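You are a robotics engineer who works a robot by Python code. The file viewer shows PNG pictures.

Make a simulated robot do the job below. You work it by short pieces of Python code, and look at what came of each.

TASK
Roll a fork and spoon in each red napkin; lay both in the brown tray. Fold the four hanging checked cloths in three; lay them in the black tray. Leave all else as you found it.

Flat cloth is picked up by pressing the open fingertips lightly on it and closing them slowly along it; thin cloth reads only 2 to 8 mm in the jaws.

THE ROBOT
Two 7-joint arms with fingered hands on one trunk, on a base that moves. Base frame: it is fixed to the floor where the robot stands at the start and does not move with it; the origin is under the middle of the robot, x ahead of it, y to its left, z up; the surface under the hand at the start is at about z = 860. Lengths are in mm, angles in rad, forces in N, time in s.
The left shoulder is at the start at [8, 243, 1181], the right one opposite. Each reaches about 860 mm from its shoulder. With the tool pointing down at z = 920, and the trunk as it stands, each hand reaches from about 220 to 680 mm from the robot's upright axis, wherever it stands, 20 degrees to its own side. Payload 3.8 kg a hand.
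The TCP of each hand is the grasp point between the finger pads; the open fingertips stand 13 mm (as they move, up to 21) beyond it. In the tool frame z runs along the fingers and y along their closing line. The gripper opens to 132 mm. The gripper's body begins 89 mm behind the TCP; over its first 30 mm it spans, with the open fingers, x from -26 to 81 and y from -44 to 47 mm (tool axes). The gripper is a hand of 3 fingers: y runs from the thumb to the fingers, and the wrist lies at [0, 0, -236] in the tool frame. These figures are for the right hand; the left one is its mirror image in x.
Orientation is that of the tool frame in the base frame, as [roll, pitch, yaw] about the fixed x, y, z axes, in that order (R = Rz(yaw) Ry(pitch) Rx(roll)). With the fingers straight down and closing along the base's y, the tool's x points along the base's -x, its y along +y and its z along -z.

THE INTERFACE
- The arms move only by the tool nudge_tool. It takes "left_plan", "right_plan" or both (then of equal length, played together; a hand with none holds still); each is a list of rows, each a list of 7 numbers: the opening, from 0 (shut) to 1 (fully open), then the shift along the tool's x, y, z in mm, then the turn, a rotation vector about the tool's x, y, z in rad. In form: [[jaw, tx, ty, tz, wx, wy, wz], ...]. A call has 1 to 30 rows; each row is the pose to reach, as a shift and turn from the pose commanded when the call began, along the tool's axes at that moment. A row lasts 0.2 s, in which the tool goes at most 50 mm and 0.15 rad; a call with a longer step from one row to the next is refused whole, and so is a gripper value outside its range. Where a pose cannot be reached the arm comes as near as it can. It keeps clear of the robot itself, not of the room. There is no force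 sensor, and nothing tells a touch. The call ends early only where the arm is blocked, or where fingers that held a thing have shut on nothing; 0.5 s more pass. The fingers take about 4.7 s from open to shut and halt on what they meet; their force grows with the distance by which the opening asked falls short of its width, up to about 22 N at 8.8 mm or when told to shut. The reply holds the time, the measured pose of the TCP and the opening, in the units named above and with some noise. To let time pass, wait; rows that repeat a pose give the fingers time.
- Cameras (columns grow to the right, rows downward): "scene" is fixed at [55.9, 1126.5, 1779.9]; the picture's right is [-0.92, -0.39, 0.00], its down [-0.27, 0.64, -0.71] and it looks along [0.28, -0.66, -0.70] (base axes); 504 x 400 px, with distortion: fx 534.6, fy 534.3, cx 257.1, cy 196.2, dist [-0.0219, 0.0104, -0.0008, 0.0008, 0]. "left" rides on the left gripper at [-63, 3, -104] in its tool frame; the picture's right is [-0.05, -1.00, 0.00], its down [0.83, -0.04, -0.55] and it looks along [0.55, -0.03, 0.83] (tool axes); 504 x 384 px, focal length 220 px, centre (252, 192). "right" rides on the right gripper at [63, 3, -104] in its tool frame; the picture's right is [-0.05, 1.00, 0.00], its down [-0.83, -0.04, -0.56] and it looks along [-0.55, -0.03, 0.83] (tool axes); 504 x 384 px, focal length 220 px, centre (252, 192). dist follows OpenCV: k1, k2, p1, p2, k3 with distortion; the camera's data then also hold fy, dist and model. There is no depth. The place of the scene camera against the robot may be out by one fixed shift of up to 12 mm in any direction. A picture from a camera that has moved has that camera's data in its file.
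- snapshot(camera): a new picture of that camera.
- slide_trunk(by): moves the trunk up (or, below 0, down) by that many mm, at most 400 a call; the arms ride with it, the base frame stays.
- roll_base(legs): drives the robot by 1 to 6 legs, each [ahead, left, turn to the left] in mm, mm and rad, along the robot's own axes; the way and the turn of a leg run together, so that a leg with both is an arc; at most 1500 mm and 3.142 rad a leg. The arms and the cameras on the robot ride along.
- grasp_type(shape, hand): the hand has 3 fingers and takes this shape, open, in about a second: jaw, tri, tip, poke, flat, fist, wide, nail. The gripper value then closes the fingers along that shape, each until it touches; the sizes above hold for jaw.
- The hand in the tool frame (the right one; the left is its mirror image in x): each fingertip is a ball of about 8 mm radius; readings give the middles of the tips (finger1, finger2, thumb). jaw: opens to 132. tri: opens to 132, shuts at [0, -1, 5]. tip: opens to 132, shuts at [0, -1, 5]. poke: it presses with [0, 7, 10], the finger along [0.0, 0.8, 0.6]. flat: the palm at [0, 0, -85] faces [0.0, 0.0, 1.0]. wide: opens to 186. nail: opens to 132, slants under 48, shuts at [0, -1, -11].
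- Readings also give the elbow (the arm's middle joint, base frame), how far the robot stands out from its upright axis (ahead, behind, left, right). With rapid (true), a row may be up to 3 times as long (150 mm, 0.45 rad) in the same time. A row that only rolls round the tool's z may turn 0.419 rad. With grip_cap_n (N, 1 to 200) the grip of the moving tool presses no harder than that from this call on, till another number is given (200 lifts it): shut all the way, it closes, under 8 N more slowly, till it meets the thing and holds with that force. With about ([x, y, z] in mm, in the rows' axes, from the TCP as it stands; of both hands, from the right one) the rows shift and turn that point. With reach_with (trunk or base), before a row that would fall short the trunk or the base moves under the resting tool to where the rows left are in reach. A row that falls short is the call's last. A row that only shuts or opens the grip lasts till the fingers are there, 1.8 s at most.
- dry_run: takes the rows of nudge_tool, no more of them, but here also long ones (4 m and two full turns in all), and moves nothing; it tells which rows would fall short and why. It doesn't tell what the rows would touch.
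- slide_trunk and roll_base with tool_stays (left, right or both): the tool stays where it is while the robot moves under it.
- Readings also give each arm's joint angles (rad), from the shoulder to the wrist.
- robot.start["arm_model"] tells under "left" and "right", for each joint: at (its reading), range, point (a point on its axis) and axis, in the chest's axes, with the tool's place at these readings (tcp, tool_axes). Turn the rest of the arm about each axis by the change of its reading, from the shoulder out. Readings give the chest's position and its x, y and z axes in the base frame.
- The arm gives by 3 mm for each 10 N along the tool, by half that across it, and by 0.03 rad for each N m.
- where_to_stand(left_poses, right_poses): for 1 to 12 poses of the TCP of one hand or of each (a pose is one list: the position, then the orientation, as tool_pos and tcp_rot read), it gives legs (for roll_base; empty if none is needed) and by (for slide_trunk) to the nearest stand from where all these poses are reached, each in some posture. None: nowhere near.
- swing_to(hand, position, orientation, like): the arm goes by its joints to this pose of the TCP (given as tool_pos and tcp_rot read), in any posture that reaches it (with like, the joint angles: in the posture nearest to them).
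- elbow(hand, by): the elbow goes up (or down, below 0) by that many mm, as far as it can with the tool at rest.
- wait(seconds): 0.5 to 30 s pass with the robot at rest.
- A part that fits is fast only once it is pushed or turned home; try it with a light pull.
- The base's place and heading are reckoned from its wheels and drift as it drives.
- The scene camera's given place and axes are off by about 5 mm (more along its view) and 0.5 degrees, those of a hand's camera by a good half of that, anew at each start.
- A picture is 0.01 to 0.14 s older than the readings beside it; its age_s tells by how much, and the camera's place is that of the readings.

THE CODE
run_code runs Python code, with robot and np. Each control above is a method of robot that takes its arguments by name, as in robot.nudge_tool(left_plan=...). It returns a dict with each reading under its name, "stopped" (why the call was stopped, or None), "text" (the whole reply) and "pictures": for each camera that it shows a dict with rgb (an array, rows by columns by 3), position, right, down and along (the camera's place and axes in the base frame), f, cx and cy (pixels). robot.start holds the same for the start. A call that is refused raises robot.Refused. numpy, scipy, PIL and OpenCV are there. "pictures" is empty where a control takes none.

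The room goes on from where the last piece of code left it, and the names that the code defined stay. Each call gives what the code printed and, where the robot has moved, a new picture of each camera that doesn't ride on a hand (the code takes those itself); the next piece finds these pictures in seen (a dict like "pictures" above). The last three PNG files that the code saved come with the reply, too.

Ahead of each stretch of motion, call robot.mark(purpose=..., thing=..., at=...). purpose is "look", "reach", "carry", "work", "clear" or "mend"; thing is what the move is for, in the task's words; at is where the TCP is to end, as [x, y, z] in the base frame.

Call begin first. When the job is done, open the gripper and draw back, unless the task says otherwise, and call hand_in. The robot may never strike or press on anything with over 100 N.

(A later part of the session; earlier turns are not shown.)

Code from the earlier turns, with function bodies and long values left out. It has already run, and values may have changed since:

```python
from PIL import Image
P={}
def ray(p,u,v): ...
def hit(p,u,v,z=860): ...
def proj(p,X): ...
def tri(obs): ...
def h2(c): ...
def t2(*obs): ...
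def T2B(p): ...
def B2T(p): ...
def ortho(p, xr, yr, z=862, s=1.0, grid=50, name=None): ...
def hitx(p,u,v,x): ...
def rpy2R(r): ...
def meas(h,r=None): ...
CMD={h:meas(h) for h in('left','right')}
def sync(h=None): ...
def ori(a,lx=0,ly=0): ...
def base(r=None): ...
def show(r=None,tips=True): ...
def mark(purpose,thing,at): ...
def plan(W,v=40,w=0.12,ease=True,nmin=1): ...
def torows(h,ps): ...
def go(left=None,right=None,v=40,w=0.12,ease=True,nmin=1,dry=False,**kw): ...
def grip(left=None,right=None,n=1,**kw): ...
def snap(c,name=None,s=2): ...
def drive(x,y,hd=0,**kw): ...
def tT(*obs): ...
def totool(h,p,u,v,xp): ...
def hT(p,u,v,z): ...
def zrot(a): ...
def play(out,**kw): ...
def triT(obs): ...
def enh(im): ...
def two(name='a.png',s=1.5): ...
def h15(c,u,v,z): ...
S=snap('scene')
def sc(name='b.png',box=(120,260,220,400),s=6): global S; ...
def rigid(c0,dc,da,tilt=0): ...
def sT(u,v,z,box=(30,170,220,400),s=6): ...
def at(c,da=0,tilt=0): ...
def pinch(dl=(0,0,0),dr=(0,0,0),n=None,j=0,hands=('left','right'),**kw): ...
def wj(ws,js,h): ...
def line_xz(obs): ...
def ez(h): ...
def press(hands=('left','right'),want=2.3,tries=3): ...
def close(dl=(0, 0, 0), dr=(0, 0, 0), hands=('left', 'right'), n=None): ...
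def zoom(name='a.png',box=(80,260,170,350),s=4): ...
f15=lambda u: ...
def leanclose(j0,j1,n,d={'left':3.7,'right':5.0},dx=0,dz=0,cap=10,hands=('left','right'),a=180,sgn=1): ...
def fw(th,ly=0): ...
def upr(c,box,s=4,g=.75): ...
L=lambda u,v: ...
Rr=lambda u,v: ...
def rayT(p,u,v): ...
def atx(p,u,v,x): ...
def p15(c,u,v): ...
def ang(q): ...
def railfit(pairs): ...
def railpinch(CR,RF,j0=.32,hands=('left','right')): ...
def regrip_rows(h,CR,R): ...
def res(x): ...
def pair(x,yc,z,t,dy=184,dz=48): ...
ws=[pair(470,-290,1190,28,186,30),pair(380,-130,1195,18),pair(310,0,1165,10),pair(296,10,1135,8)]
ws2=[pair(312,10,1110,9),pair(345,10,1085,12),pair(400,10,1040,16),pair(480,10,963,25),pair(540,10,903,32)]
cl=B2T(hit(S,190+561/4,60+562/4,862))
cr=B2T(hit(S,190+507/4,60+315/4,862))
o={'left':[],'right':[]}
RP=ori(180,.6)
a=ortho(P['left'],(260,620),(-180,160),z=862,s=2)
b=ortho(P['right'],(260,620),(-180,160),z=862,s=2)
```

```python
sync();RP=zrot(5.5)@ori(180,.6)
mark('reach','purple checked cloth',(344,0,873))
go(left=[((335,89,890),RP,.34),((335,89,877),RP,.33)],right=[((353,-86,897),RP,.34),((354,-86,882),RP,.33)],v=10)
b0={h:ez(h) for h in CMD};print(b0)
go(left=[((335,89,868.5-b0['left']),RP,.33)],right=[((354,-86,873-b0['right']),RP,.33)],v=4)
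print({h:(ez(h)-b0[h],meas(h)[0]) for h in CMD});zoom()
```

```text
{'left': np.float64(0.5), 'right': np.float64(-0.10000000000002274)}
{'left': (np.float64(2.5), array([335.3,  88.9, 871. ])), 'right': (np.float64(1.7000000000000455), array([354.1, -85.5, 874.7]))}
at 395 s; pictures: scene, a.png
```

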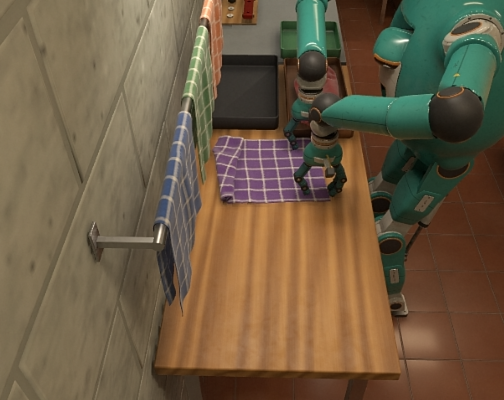

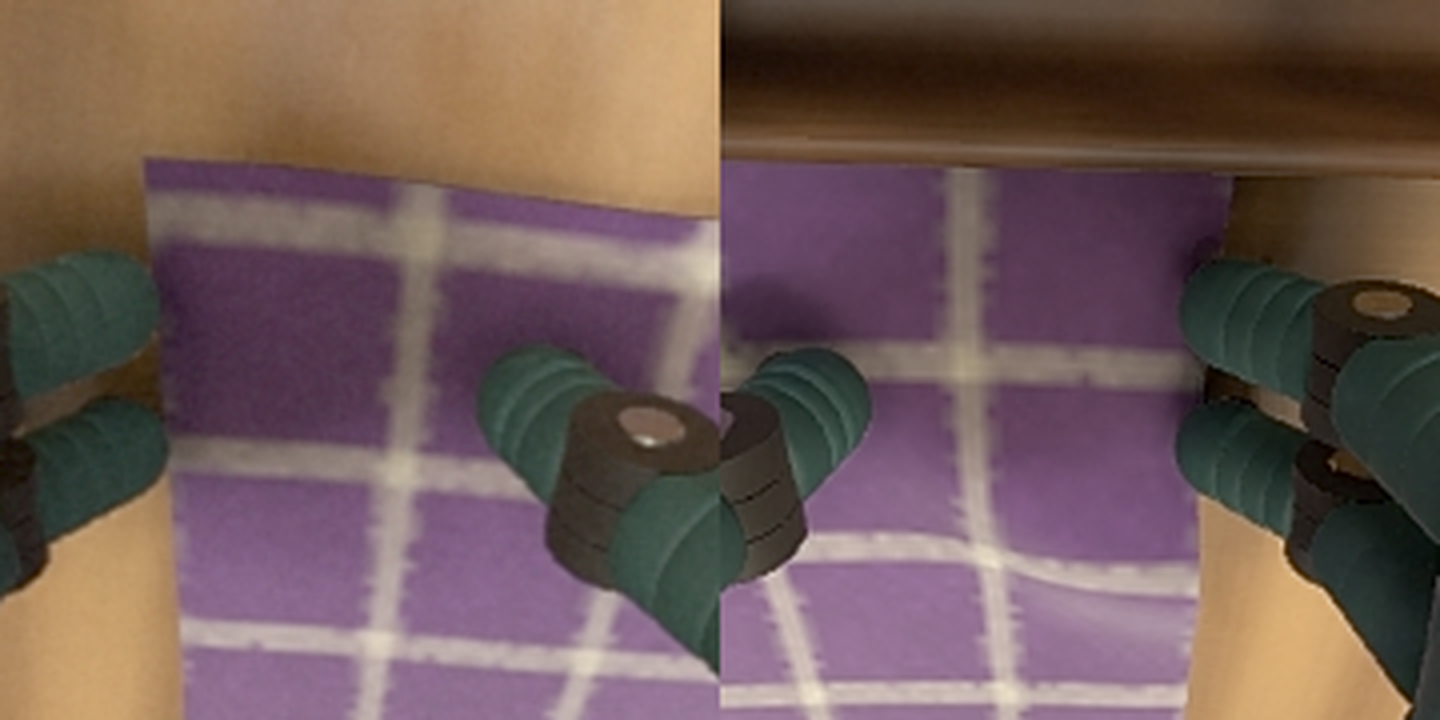

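```python
mark('work','purple checked cloth',(350,0,872))
r=close((6,.5,-1),(6,.5,-1.5));show(tips=False);zoom()
```

```text
left [340.2  88.9 868.8] err [-0.8 -0.6  1.8] 0.1 gap 6.7 q [1.26, 1.57, -1.49, 2.15, -1.65, 1.14, 0.97] elb [ 150.1  278.5 1234. ]
right [359.1 -85.5 872.5] err [-0.9 -0.   0.9] 0.4 gap 7.0 q [1.74, 0.04, -1.54, 1.25, 1.65, -1.3, -1.7] elb [ 325.6 -372.7 1184.9]
t 399.3 base [1.48, -256.311, 0.0] chest [ -16.9 -256.6 1184.4]
at 399 s; pictures: scene, a.png
```

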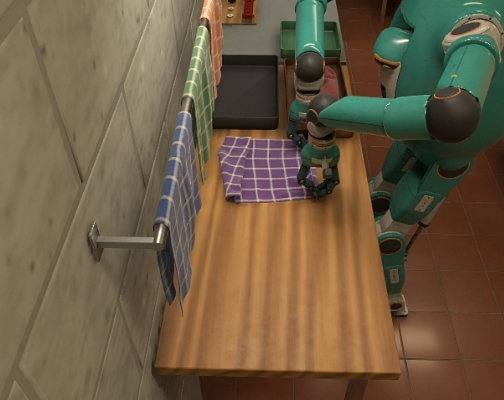

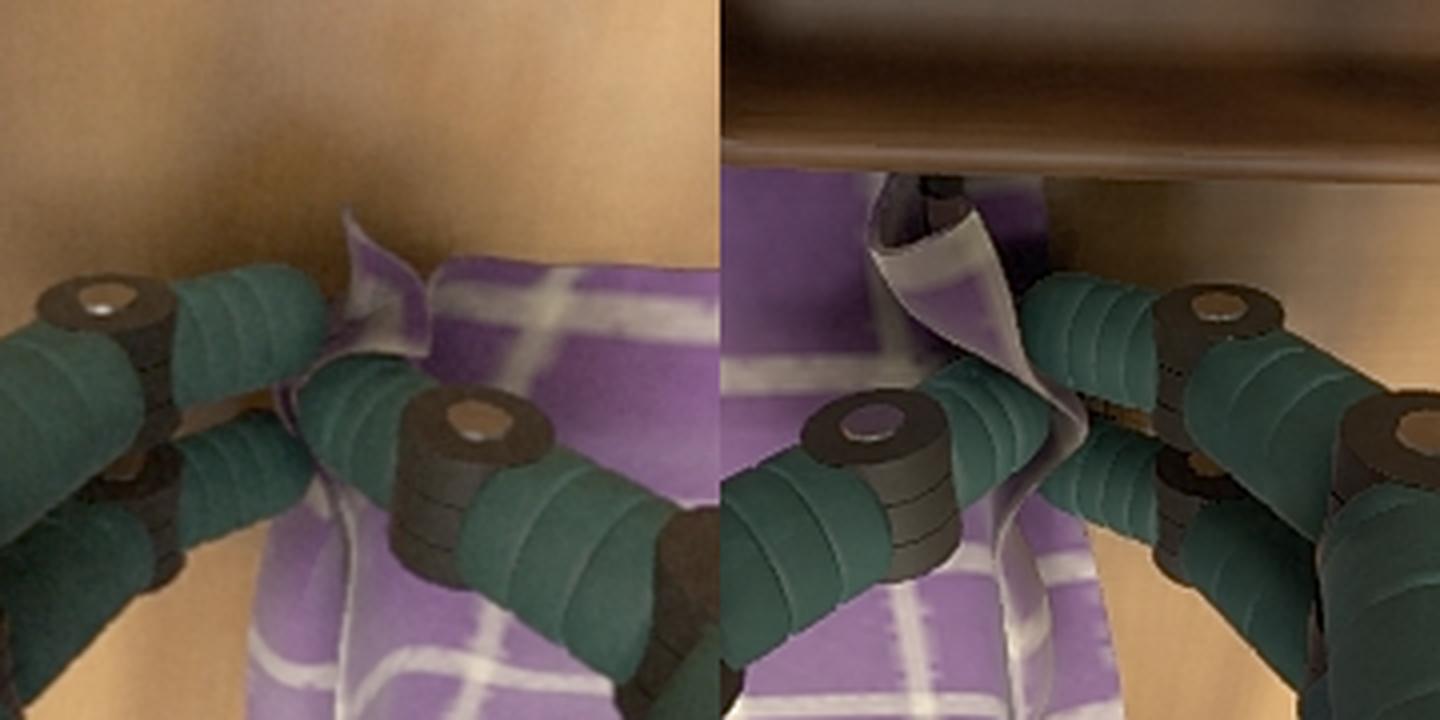

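```python
def pr2(x,yc,z,t,dy=177,a=0,dz=3):
    Q=zrot(a);d=Q@np.array([0,dy/2,0]);c=np.array([x,yc,z]);R=Q@fw(t)
    return (c+d-[0,0,dz/2],R,0),(c-d+[0,0,dz/2],R,0)
mark('carry','purple checked cloth',(500,-337,1275))
ws=[pr2(356,2,905,0,176,5.5),pr2(385,0,1020,8,176,3),pr2(420,-10,1170,25),pr2(440,-70,1275,42),pr2(470,-220,1290,55),pr2(500,-337,1275,65)]
r=go(left=[w[0] for w in ws],right=[w[1] for w in ws],dry=True)
ws_b=[pr2(560,-337,1228,80),pr2(590,-337,1218,82),pr2(460,-337,1085,55),pr2(595,-337,955,30),pr2(521,-337,880,0)]
r=go(left=[w[0] for w in ws+ws_b],right=[w[1] for w in ws+ws_b],dry=True)
```

```text
19 rows; every row is in reach
left fingertips at the last pose, as now bent (base frame): [[554.0, -37.0, 1264.0], [563.0, -59.0, 1264.0], [562.0, -47.0, 1277.0]]
right fingertips at the last pose, as now bent (base frame): [[629.0, -222.0, 1268.0], [619.0, -200.0, 1267.0], [627.0, -210.0, 1279.0]]
38 rows; every row is in reach
left fingertips at the last pose, as now bent (base frame): [[563.0, -33.0, 874.0], [572.0, -56.0, 873.0], [580.0, -40.0, 876.0]]
right fingertips at the last pose, as now bent (base frame): [[638.0, -219.0, 877.0], [628.0, -197.0, 877.0], [645.0, -203.0, 879.0]]
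at 399 s; pictures: scene
```

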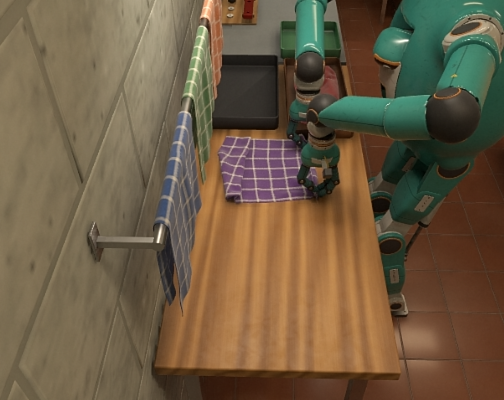

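```python
ws=[pr2(356,2,905,0,176,5.5),pr2(385,4,1020,8,176,3),pr2(420,2,1170,25),pr2(440,-20,1268,42),pr2(470,-180,1290,55),pr2(500,-337,1275,65)]
go(left=[w[0] for w in ws],right=[w[1] for w in ws],v=[14,28,34,34,32,28])
show(tips=False);two('a.png');sc('b.png',(0,140,180,320),6)
```

```text
left [ 500.1 -249.6 1273.4] err [ 0.1 -1.1 -0.1] 0.4 gap 6.3 q [2.09, 0.78, -1.25, 2.0, -2.17, 1.68, 1.64] elb [ 299.2   48.2 1364.9]
right [ 500.9 -424.2 1275.7] err [ 0.9  1.3 -0.8] 0.6 gap 7.0 q [2.18, 1.34, -1.46, 2.26, 1.06, -1.33, -1.63] elb [ 194.9 -708.7 1375.1]
t 405.1 base [1.48, -256.311, 0.0] chest [ -16.6 -256.6 1184.3]
at 406 s; pictures: scene, a.png, b.png
```

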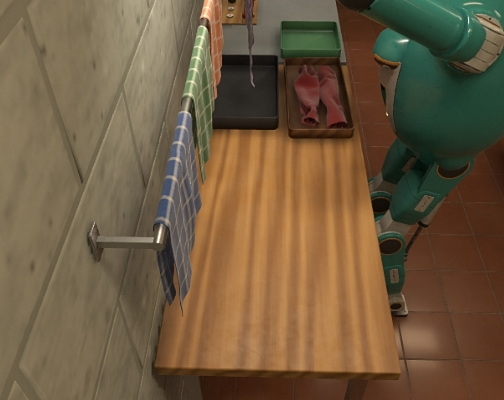

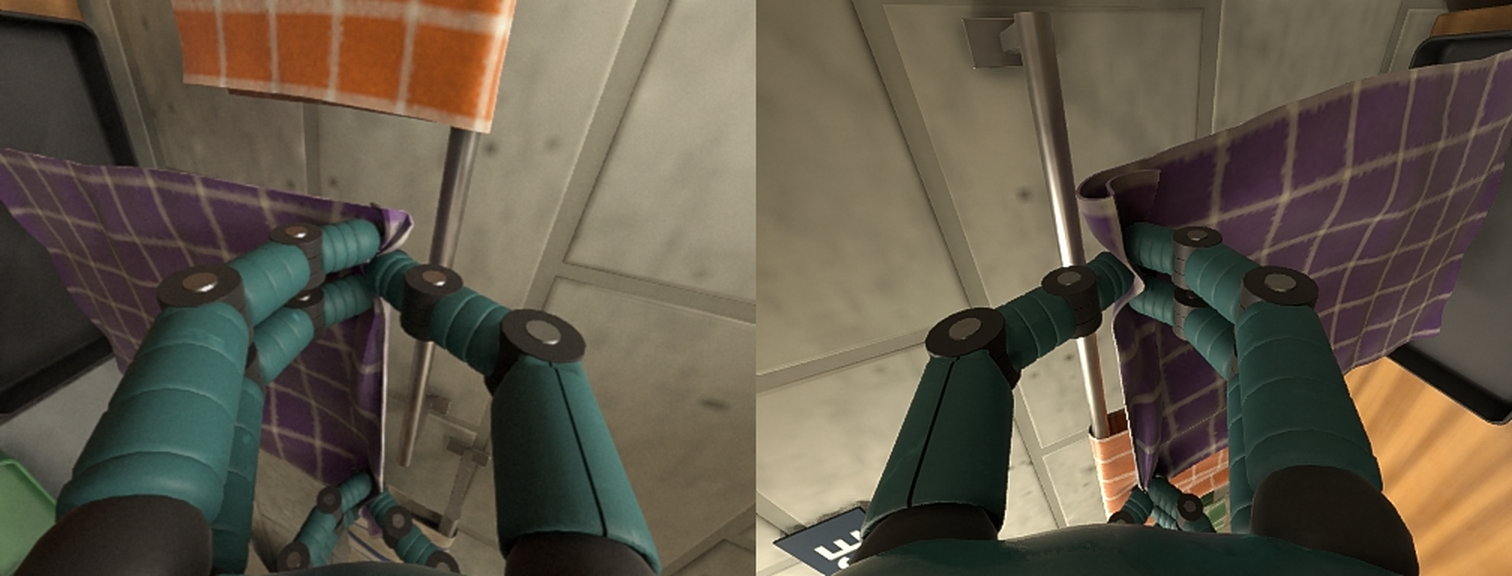

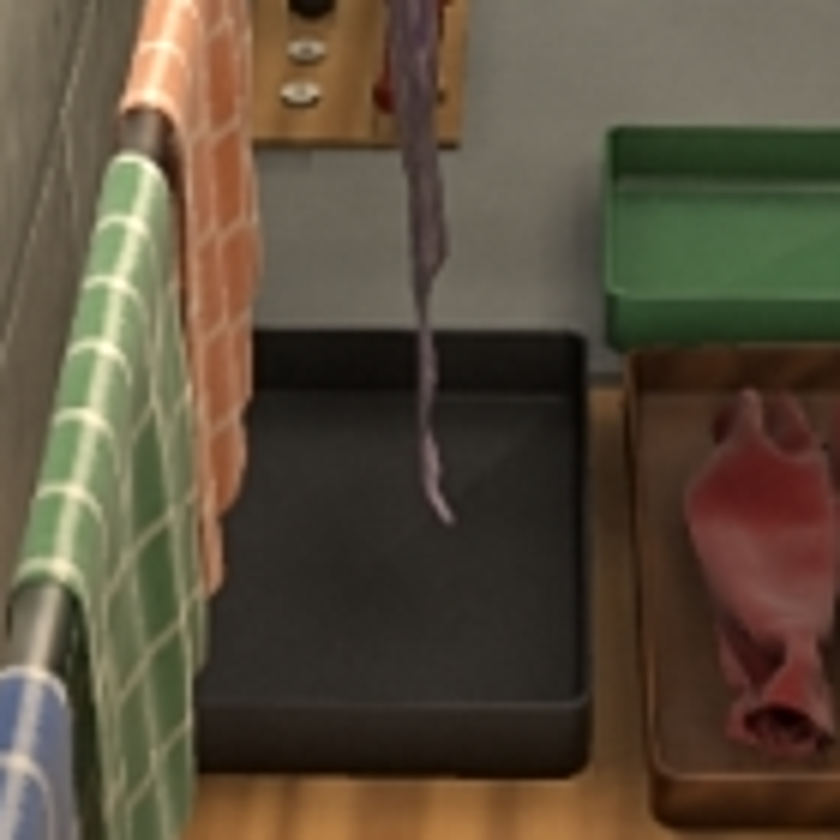

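```python
print(triT([p15('right',1438,331),(S,180+452/6,522/6)]))
o,d=rayT(S,180+452/6,522/6);print(o+d*(-222-o[1])/d[1])
print(triT([p15('left',125,370),(S,180+432/6,275/6)]))
print(atx(*p15('left',125,370),515),atx(*p15('right',1438,331),505))
for u,v in [(1220,128),(1295,103),(1358,86),(1405,75),(1447,67),(1480,61),(1507,55)]: print(atx(*p15('right',u,v),515))
```

```text
(array([ 504.5, -254.3,  950.2]), [1.8, 1.8])
[ 501.8 -222.   970.7]
(array([ 523.5, -489.6,  950. ]), [4.0, 4.0])
[ 515.  -461.1  987. ] [ 505.  -257.3  955. ]
[ 515.  -465.8 1232.6]
[ 515.  -471.  1196.8]
[ 515.  -474.6 1161.8]
[ 515.  -476.9 1131.6]
[ 515.  -478.5 1100.7]
[ 515.  -479.7 1073.4]
[ 515.  -481.4 1049.3]
at 406 s; pictures: none, as the robot has not moved
```

```python
mark('work','purple checked cloth',(463,-330,1060))
yc=-330
def q(x,z,t,dz=-4): return pr2(x,yc,z,t,177,0,dz)
ws=[q(535,1225,67),q(578,1203,68),q(596,1196,68),q(590,1184,67),q(565,1160,64),q(515,1112,57),q(463,1060,50)]
go(left=[w[0] for w in ws],right=[w[1] for w in ws],v=[20,16,8,8,14,18,18])
show(tips=False);two('a.png');sc('b.png',(0,140,180,320),6)
```

```text
left [ 463.5 -241.3 1061.3] err [ 0.5  0.2 -0.7] 0.1 gap 6.3 q [1.79, 0.69, -1.42, 2.19, -2.29, 1.67, 1.9] elb [ 337.    48.4 1264.9]
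right [ 463.6 -417.4 1057.2] err [ 0.6  1.1 -0.8] 0.4 gap 7.0 q [1.83, 1.21, -1.62, 2.44, 0.79, -1.36, -1.33] elb [ 252.7 -700.7 1301.9]
t 410.9 base [1.48, -256.311, 0.0] chest [ -16.3 -256.5 1184.2]
at 412 s; pictures: scene, a.png, b.png
```

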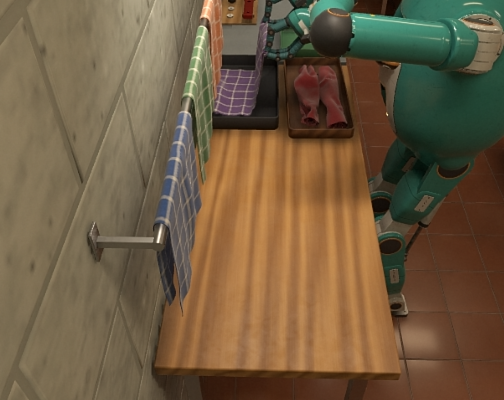

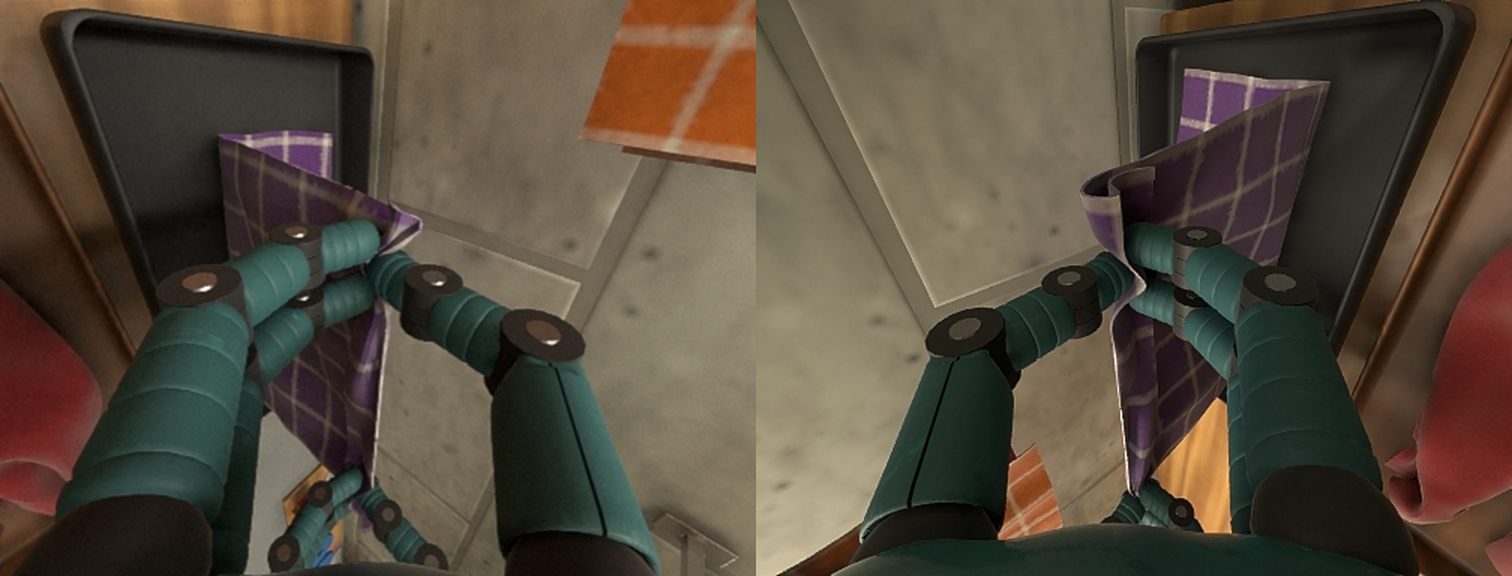

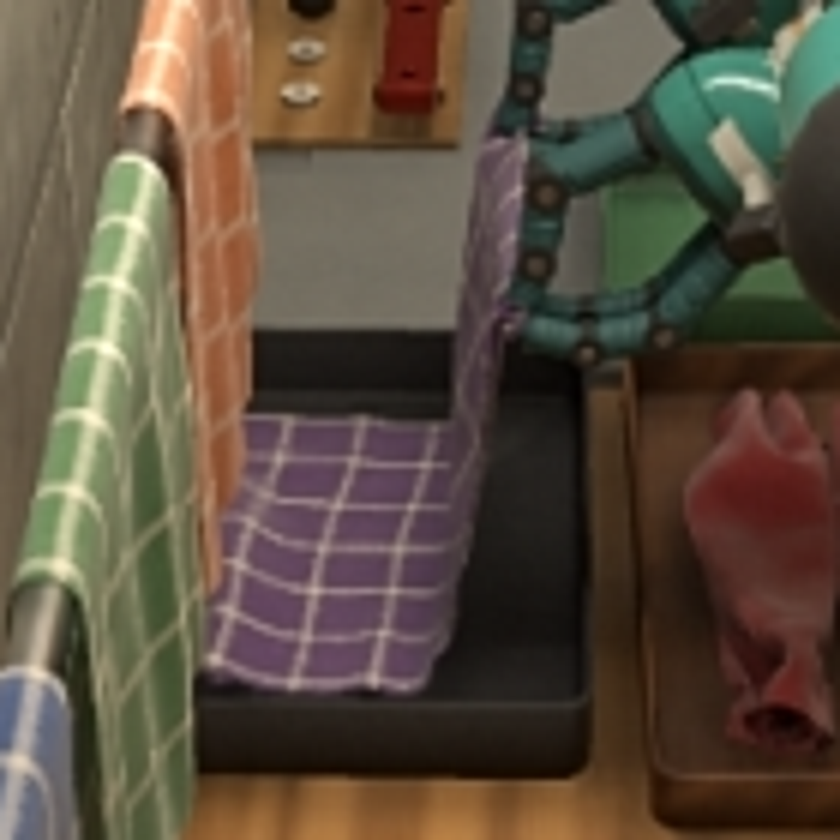

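```python
for c,u,v in [('left',332,132),('left',286,132),('left',220,135),('left',228,260),('right',1184,69),('right',1213,70),('right',1254,77),('right',1330,81),('right',1283,262)]: print(c,u,v,h15(c,u,v,864))
Image.fromarray(np.hstack([upr('left',(60,160,130,260),6,.6),upr('right',(25,125,265,395),6,.6)])).save('a.png')
sc('b.png',(55,125,205,275),12)
```

```text
left 332 132 [ 628.5 -234.4  864. ]
left 286 132 [ 573.9 -230.   864. ]
left 220 135 [ 514.2 -227.3  864. ]
left 228 260 [ 499.3 -327.9  864. ]
right 1184 69 [ 622.9 -476.   864. ]
right 1213 70 [ 590.7 -474.4  864. ]
right 1254 77 [ 551.6 -469.   864. ]
right 1330 81 [ 495.2 -466.1  864. ]
right 1283 262 [ 498.5 -330.8  864. ]
at 412 s; pictures: a.png, b.png
```

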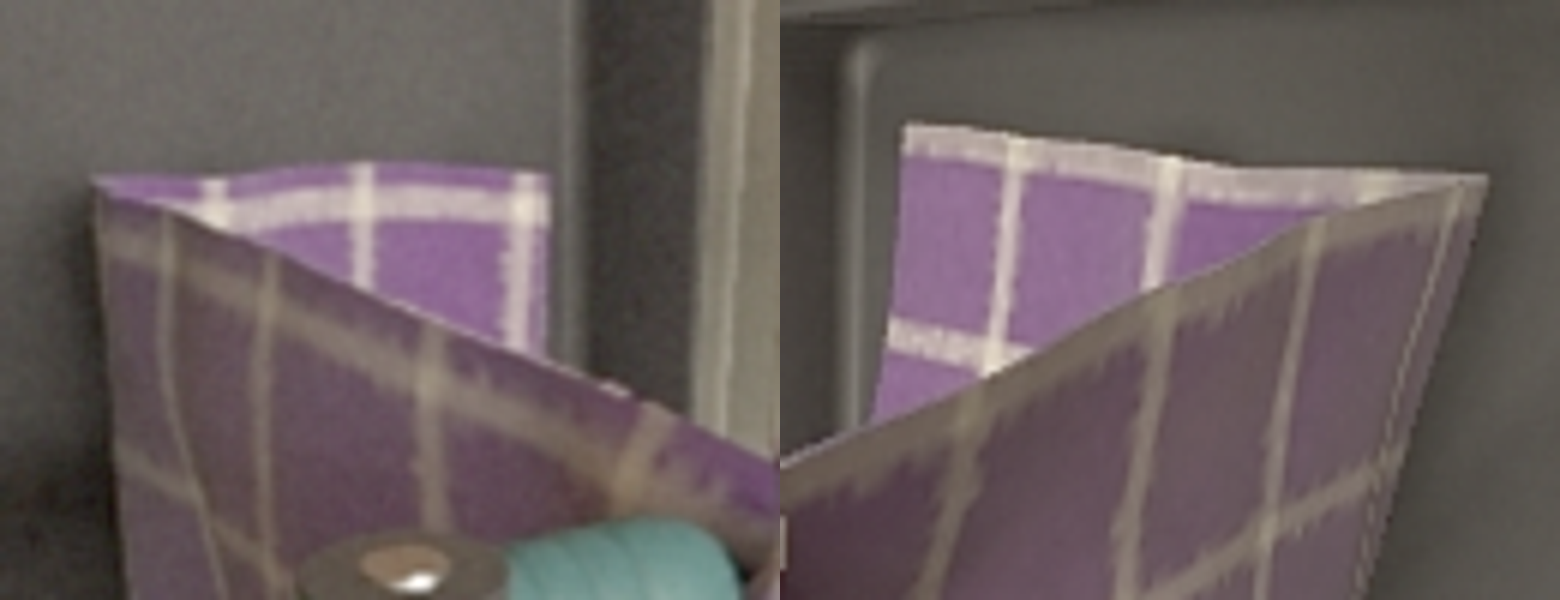

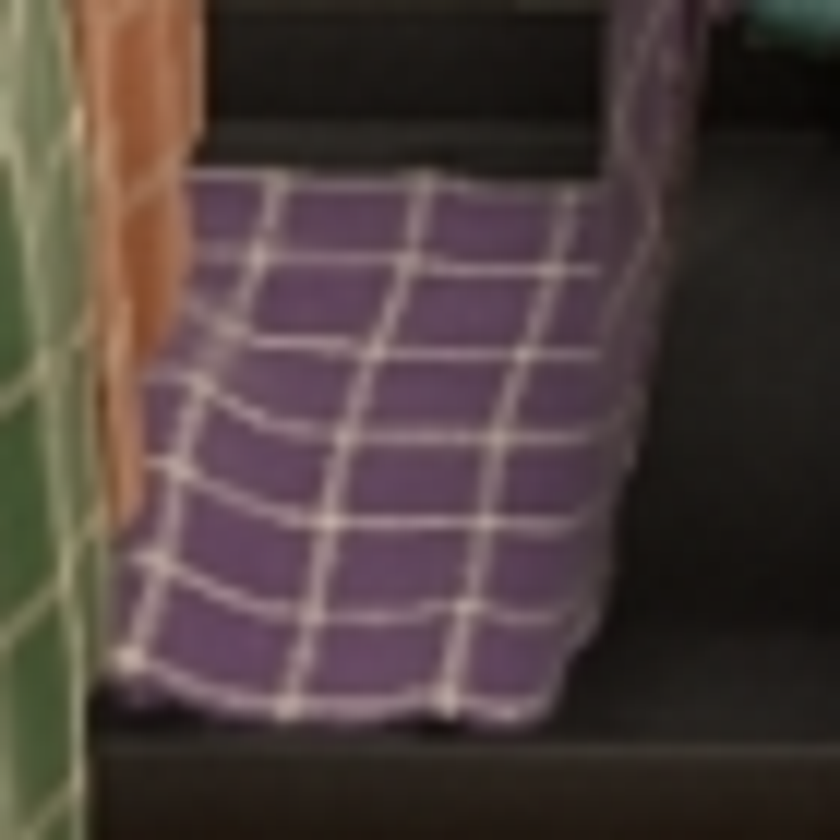

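```python
mark('mend','purple checked cloth',(445,-328,1057))
yc=-328
ws=[q(520,1120,58,-8),q(570,1175,72,-13),q(596,1200,79,-15),q(600,1194,80,-15),q(594,1178,79,-15),q(578,1173,76,-15),q(558,1171,72,-15),q(535,1150,64,-15)]
go(left=[w[0] for w in ws],right=[w[1] for w in ws],v=[20,20,14,4,7,8,9,12])
show(tips=False);two('a.png');sc('b.png',(55,125,205,275),12)
```

```text
left [ 534.9 -239.9 1157.6] err [-0.1 -0.4  0.1] 0.3 gap 6.3 q [1.87, 0.75, -1.39, 2.05, -2.42, 1.6, 1.75] elb [ 325.7   58.  1297. ]
right [ 536.6 -415.1 1141.5] err [ 1.6  1.4 -1. ] 0.5 gap 6.8 q [1.9, 1.2, -1.59, 2.28, 0.66, -1.3, -1.4] elb [ 248.3 -695.4 1318. ]
t 416.6 base [1.48, -256.311, 0.0] chest [ -17.2 -256.6 1184.7]
at 417 s; pictures: scene, a.png, b.png
```

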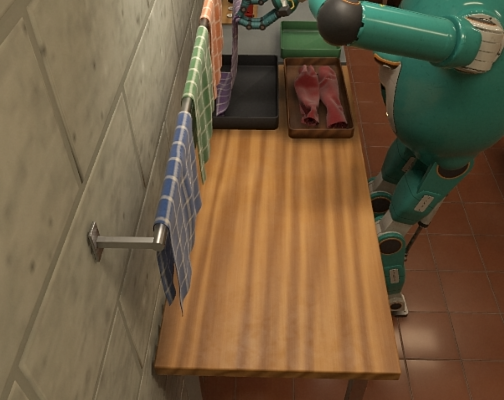

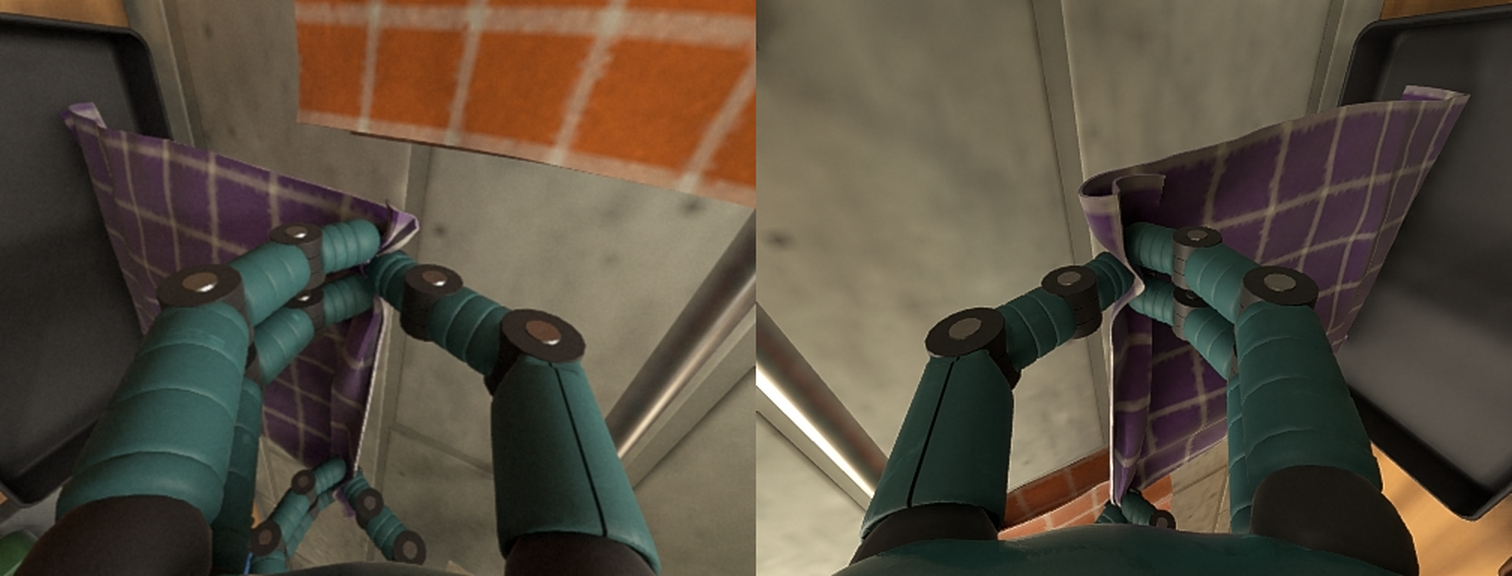

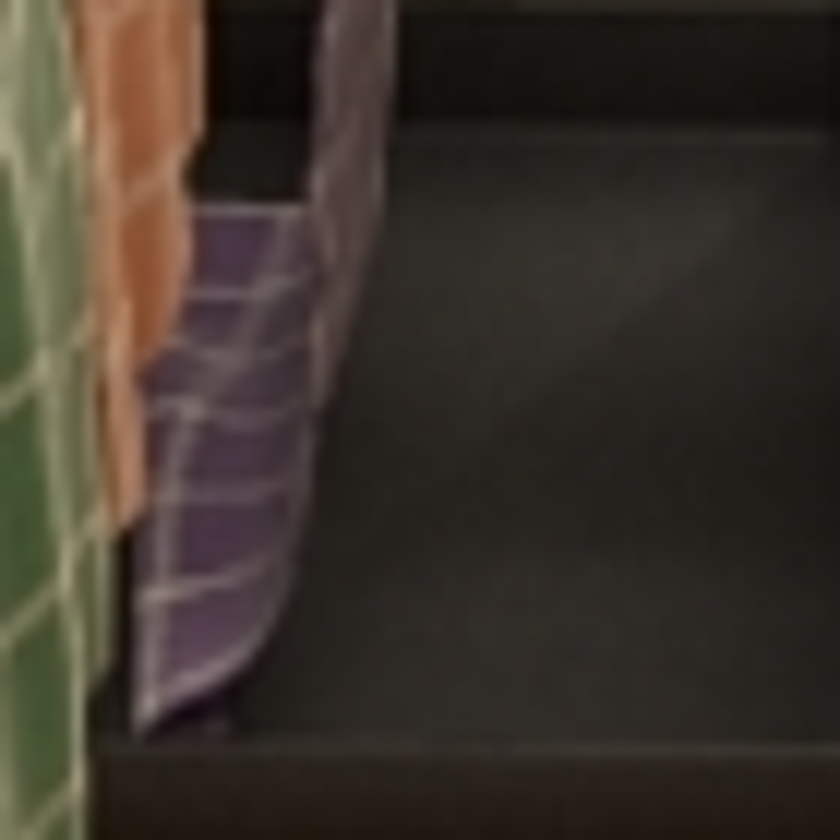

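```python
for c,u,v in [('left',95,103),('left',63,110),('left',65,123),('right',1403,86),('right',1468,95),('right',1345,345)]: print(c,u,v,h15(c,u,v,864))
Image.fromarray(np.hstack([upr('left',(50,230,25,125),5,.55),upr('right',(45,225,385,485),5,.55)])).save('a.png')
im=S['rgb'][60:122,208:245].astype(float);im=np.clip(255*(im/255)**.55,0,255).astype(np.uint8);Image.fromarray(im).resize((37*14,62*14),Image.BICUBIC).save('b.png')
```

```text
left 95 103 [ 613.3 -214.5  864. ]
left 63 110 [ 589.8 -217.9  864. ]
left 65 123 [ 587.6 -226.6  864. ]
right 1403 86 [ 622.6 -455.6  864. ]
right 1468 95 [ 578.5 -451.   864. ]
right 1345 345 [ 588.9 -208.   864. ]
at 417 s; pictures: a.png, b.png
```

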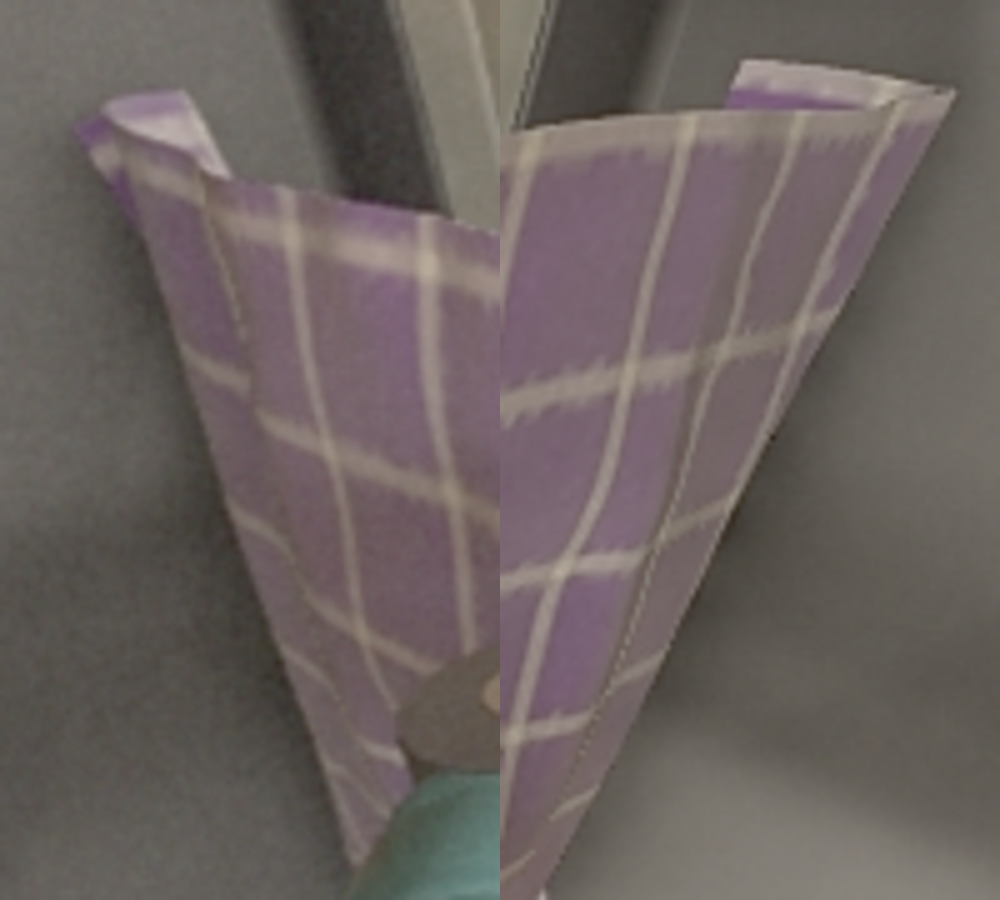

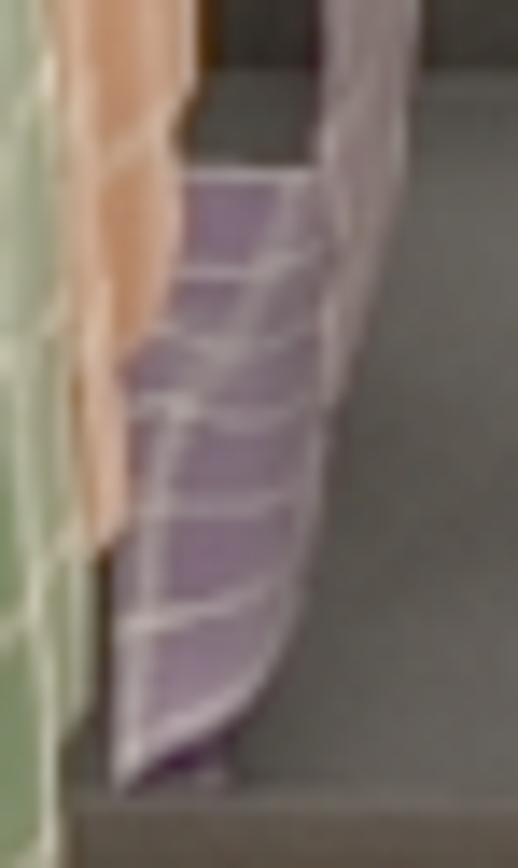

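```python
ws=[q(512,1158,60,-18),q(488,1156,56,-17)]
go(left=[w[0] for w in ws],right=[w[1] for w in ws],v=10)
two('a.png');sc('b.png',(55,125,205,275),12)
```

```text
at 420 s; pictures: scene, a.png, b.png
```

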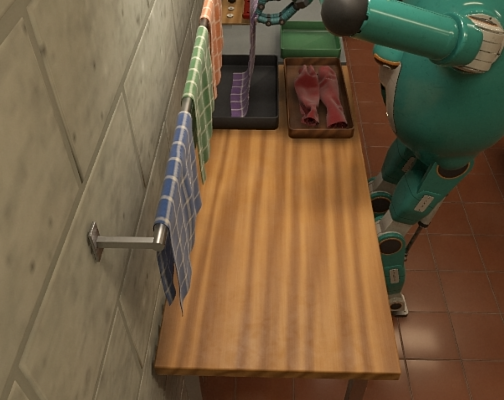

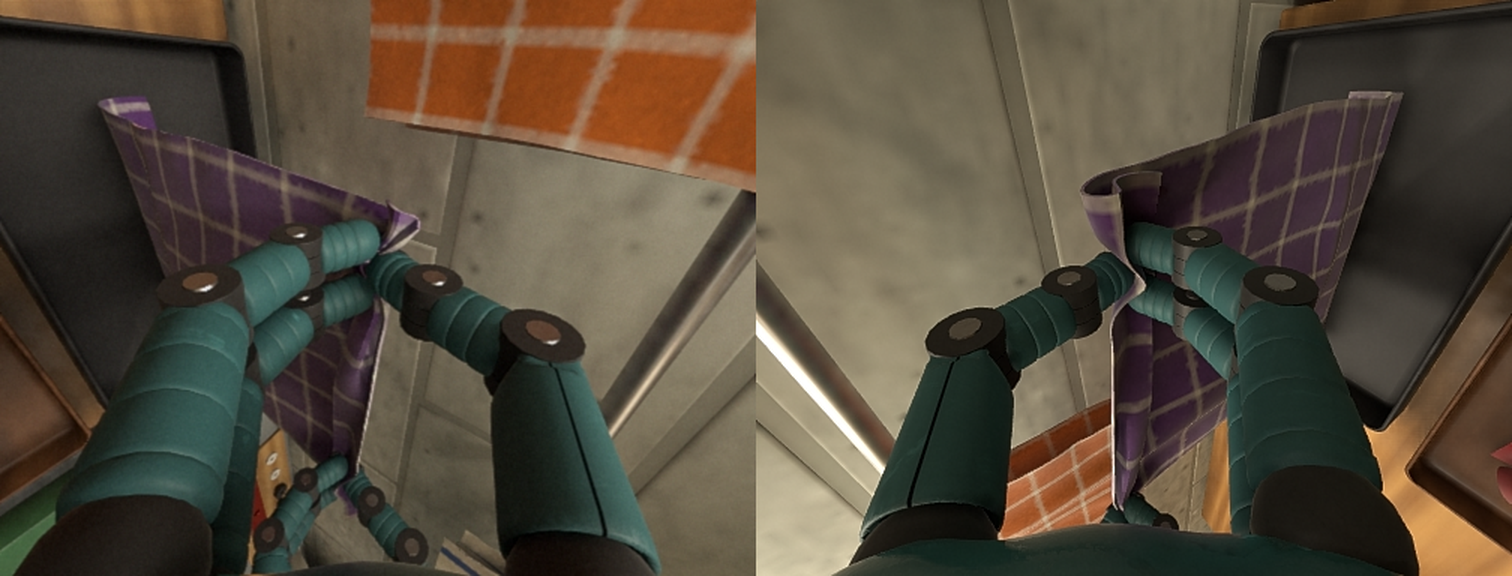

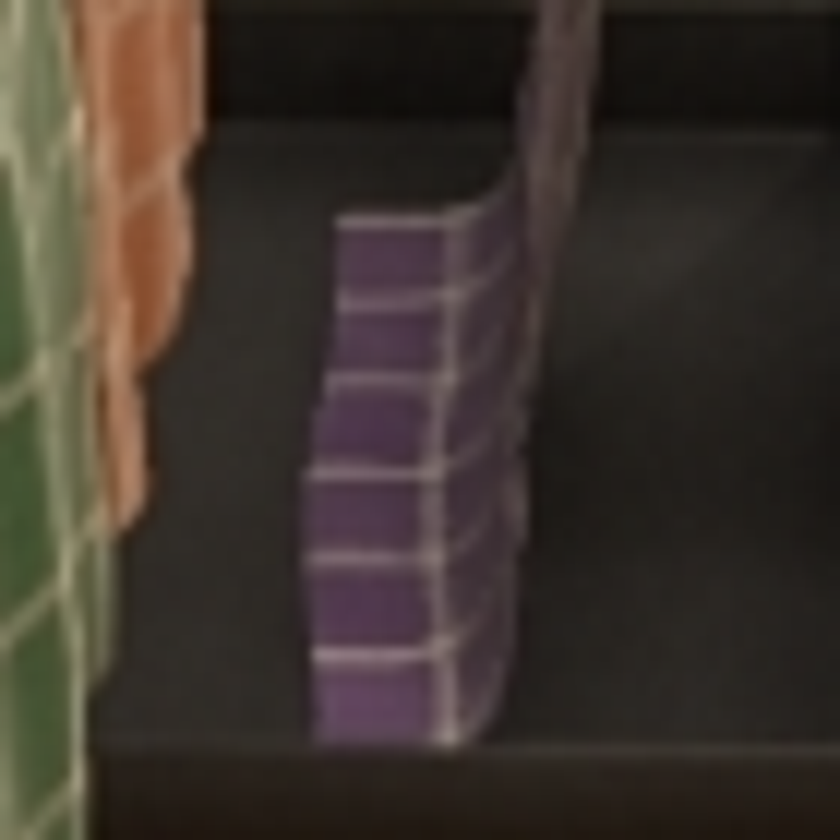

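```python
for c,u,v in [('left',148,96),('left',98,100),('right',1350,92),('right',1402,92)]: print(c,u,v,h15(c,u,v,864))
print(B2T(hit(S,205+315/12,55+745/12,864)),B2T(hit(S,205+335/12,55+215/12,864)),B2T(hit(S,205+445/12,55+745/12,864)))
show(tips=False)
```

```text
left 148 96 [ 567.9 -209.1  864. ]
left 98 100 [ 529. -211.  864.]
right 1350 92 [ 574.2 -450.6  864. ]
right 1402 92 [ 534.7 -451.1  864. ]
[ 571.6 -228.4  864. ] [ 581.  -466.4  864. ] [ 540.4 -229.2  864. ]
left [ 488.  -239.9 1164.6] err [ 0.  -0.4  0.1] 0.2 gap 6.3 q [1.93, 0.76, -1.31, 2.12, -2.19, 1.67, 1.76] elb [ 319.    57.7 1317. ]
right [ 489.2 -415.1 1147. ] err [ 1.2  1.4 -0.5] 0.2 gap 6.8 q [1.99, 1.25, -1.56, 2.37, 0.92, -1.34, -1.44] elb [ 231.2 -700.8 1339.9]
t 419.0 base [1.48, -256.311, 0.0] chest [ -17.3 -256.6 1184.7]
at 420 s; pictures: none, as the robot has not moved
```

```python
ws=[q(505,1170,58,-18),q(540,1171,62,-18),q(548,1170,62,-18)]
go(left=[w[0] for w in ws],right=[w[1] for w in ws],v=[8,8,4])
two('a.png');sc('b.png',(55,125,205,275),12)
```

```text
at 423 s; pictures: scene, a.png, b.png
```

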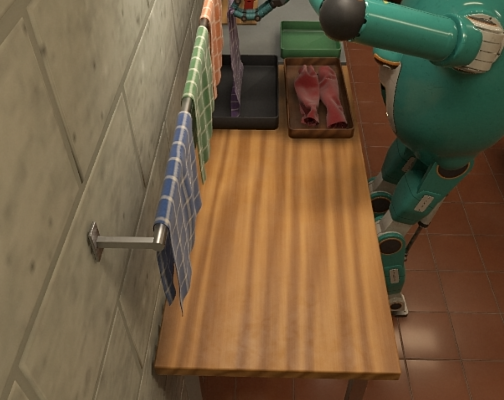

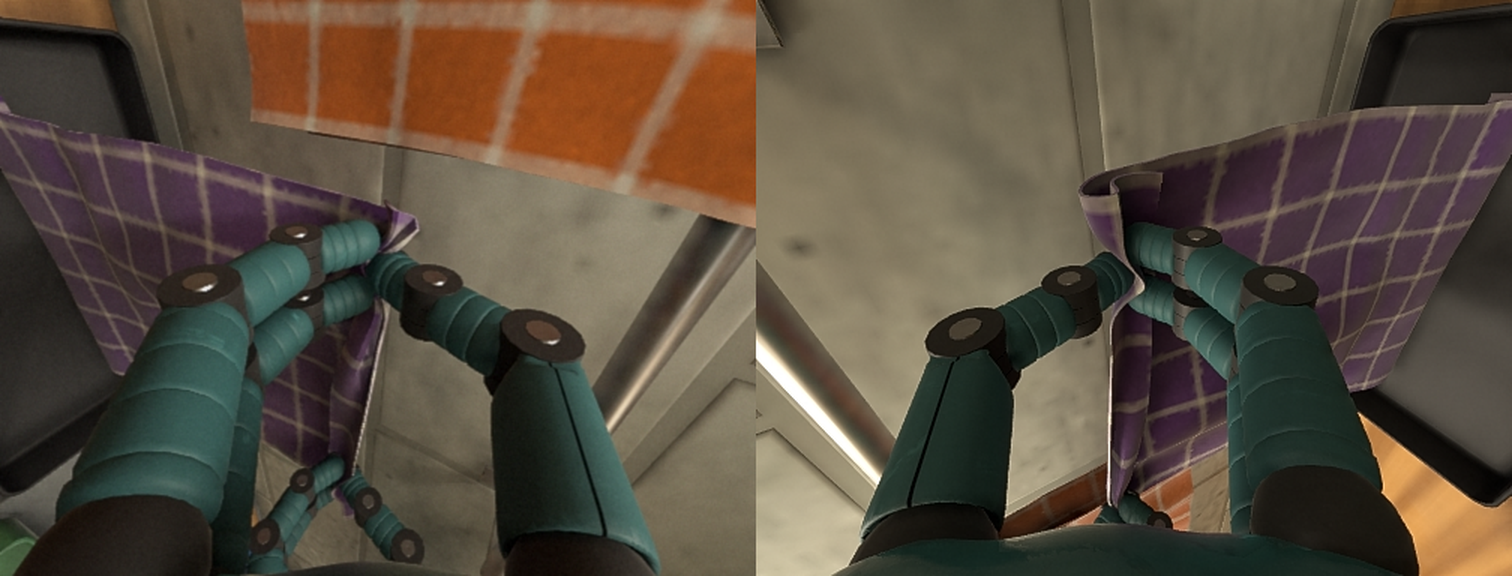

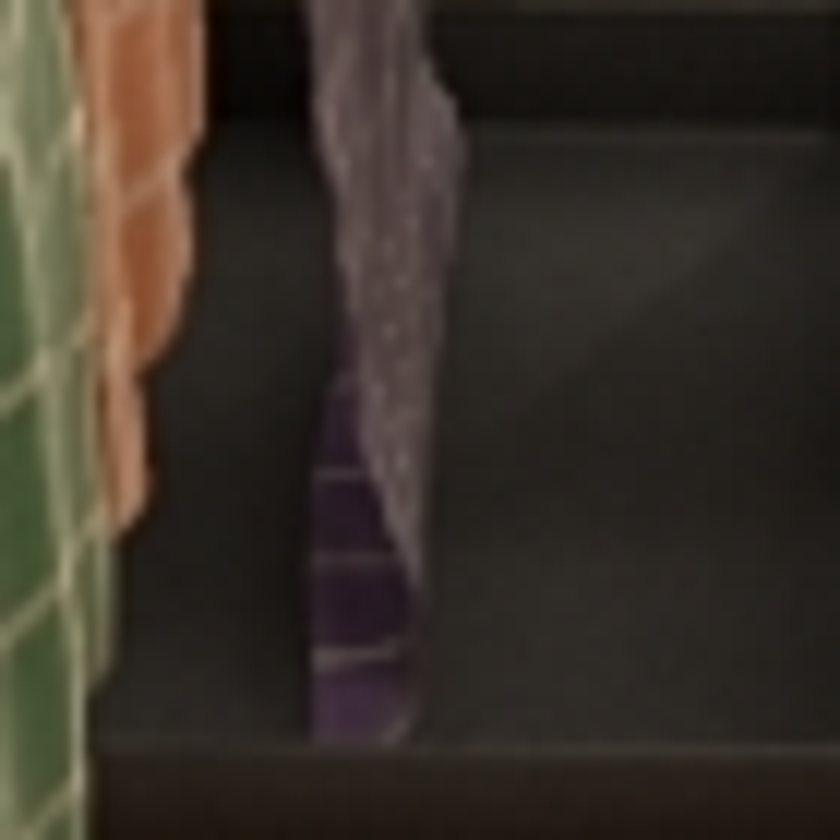

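```python
ws=[q(556,1196,70,-18),q(585,1201,79,-18),q(603,1197,82,-18)]
go(left=[w[0] for w in ws],right=[w[1] for w in ws],v=[12,10,6])
sc('c.png',(55,125,205,275),12)
ws=[q(598,1189,81,-18),q(585,1182,79,-18),q(568,1176,75,-18)]
go(left=[w[0] for w in ws],right=[w[1] for w in ws],v=[5,6,6])
two('a.png');sc('b.png',(55,125,205,275),12)
```

```text
at 429 s; pictures: scene, c.png, a.png, b.png
```

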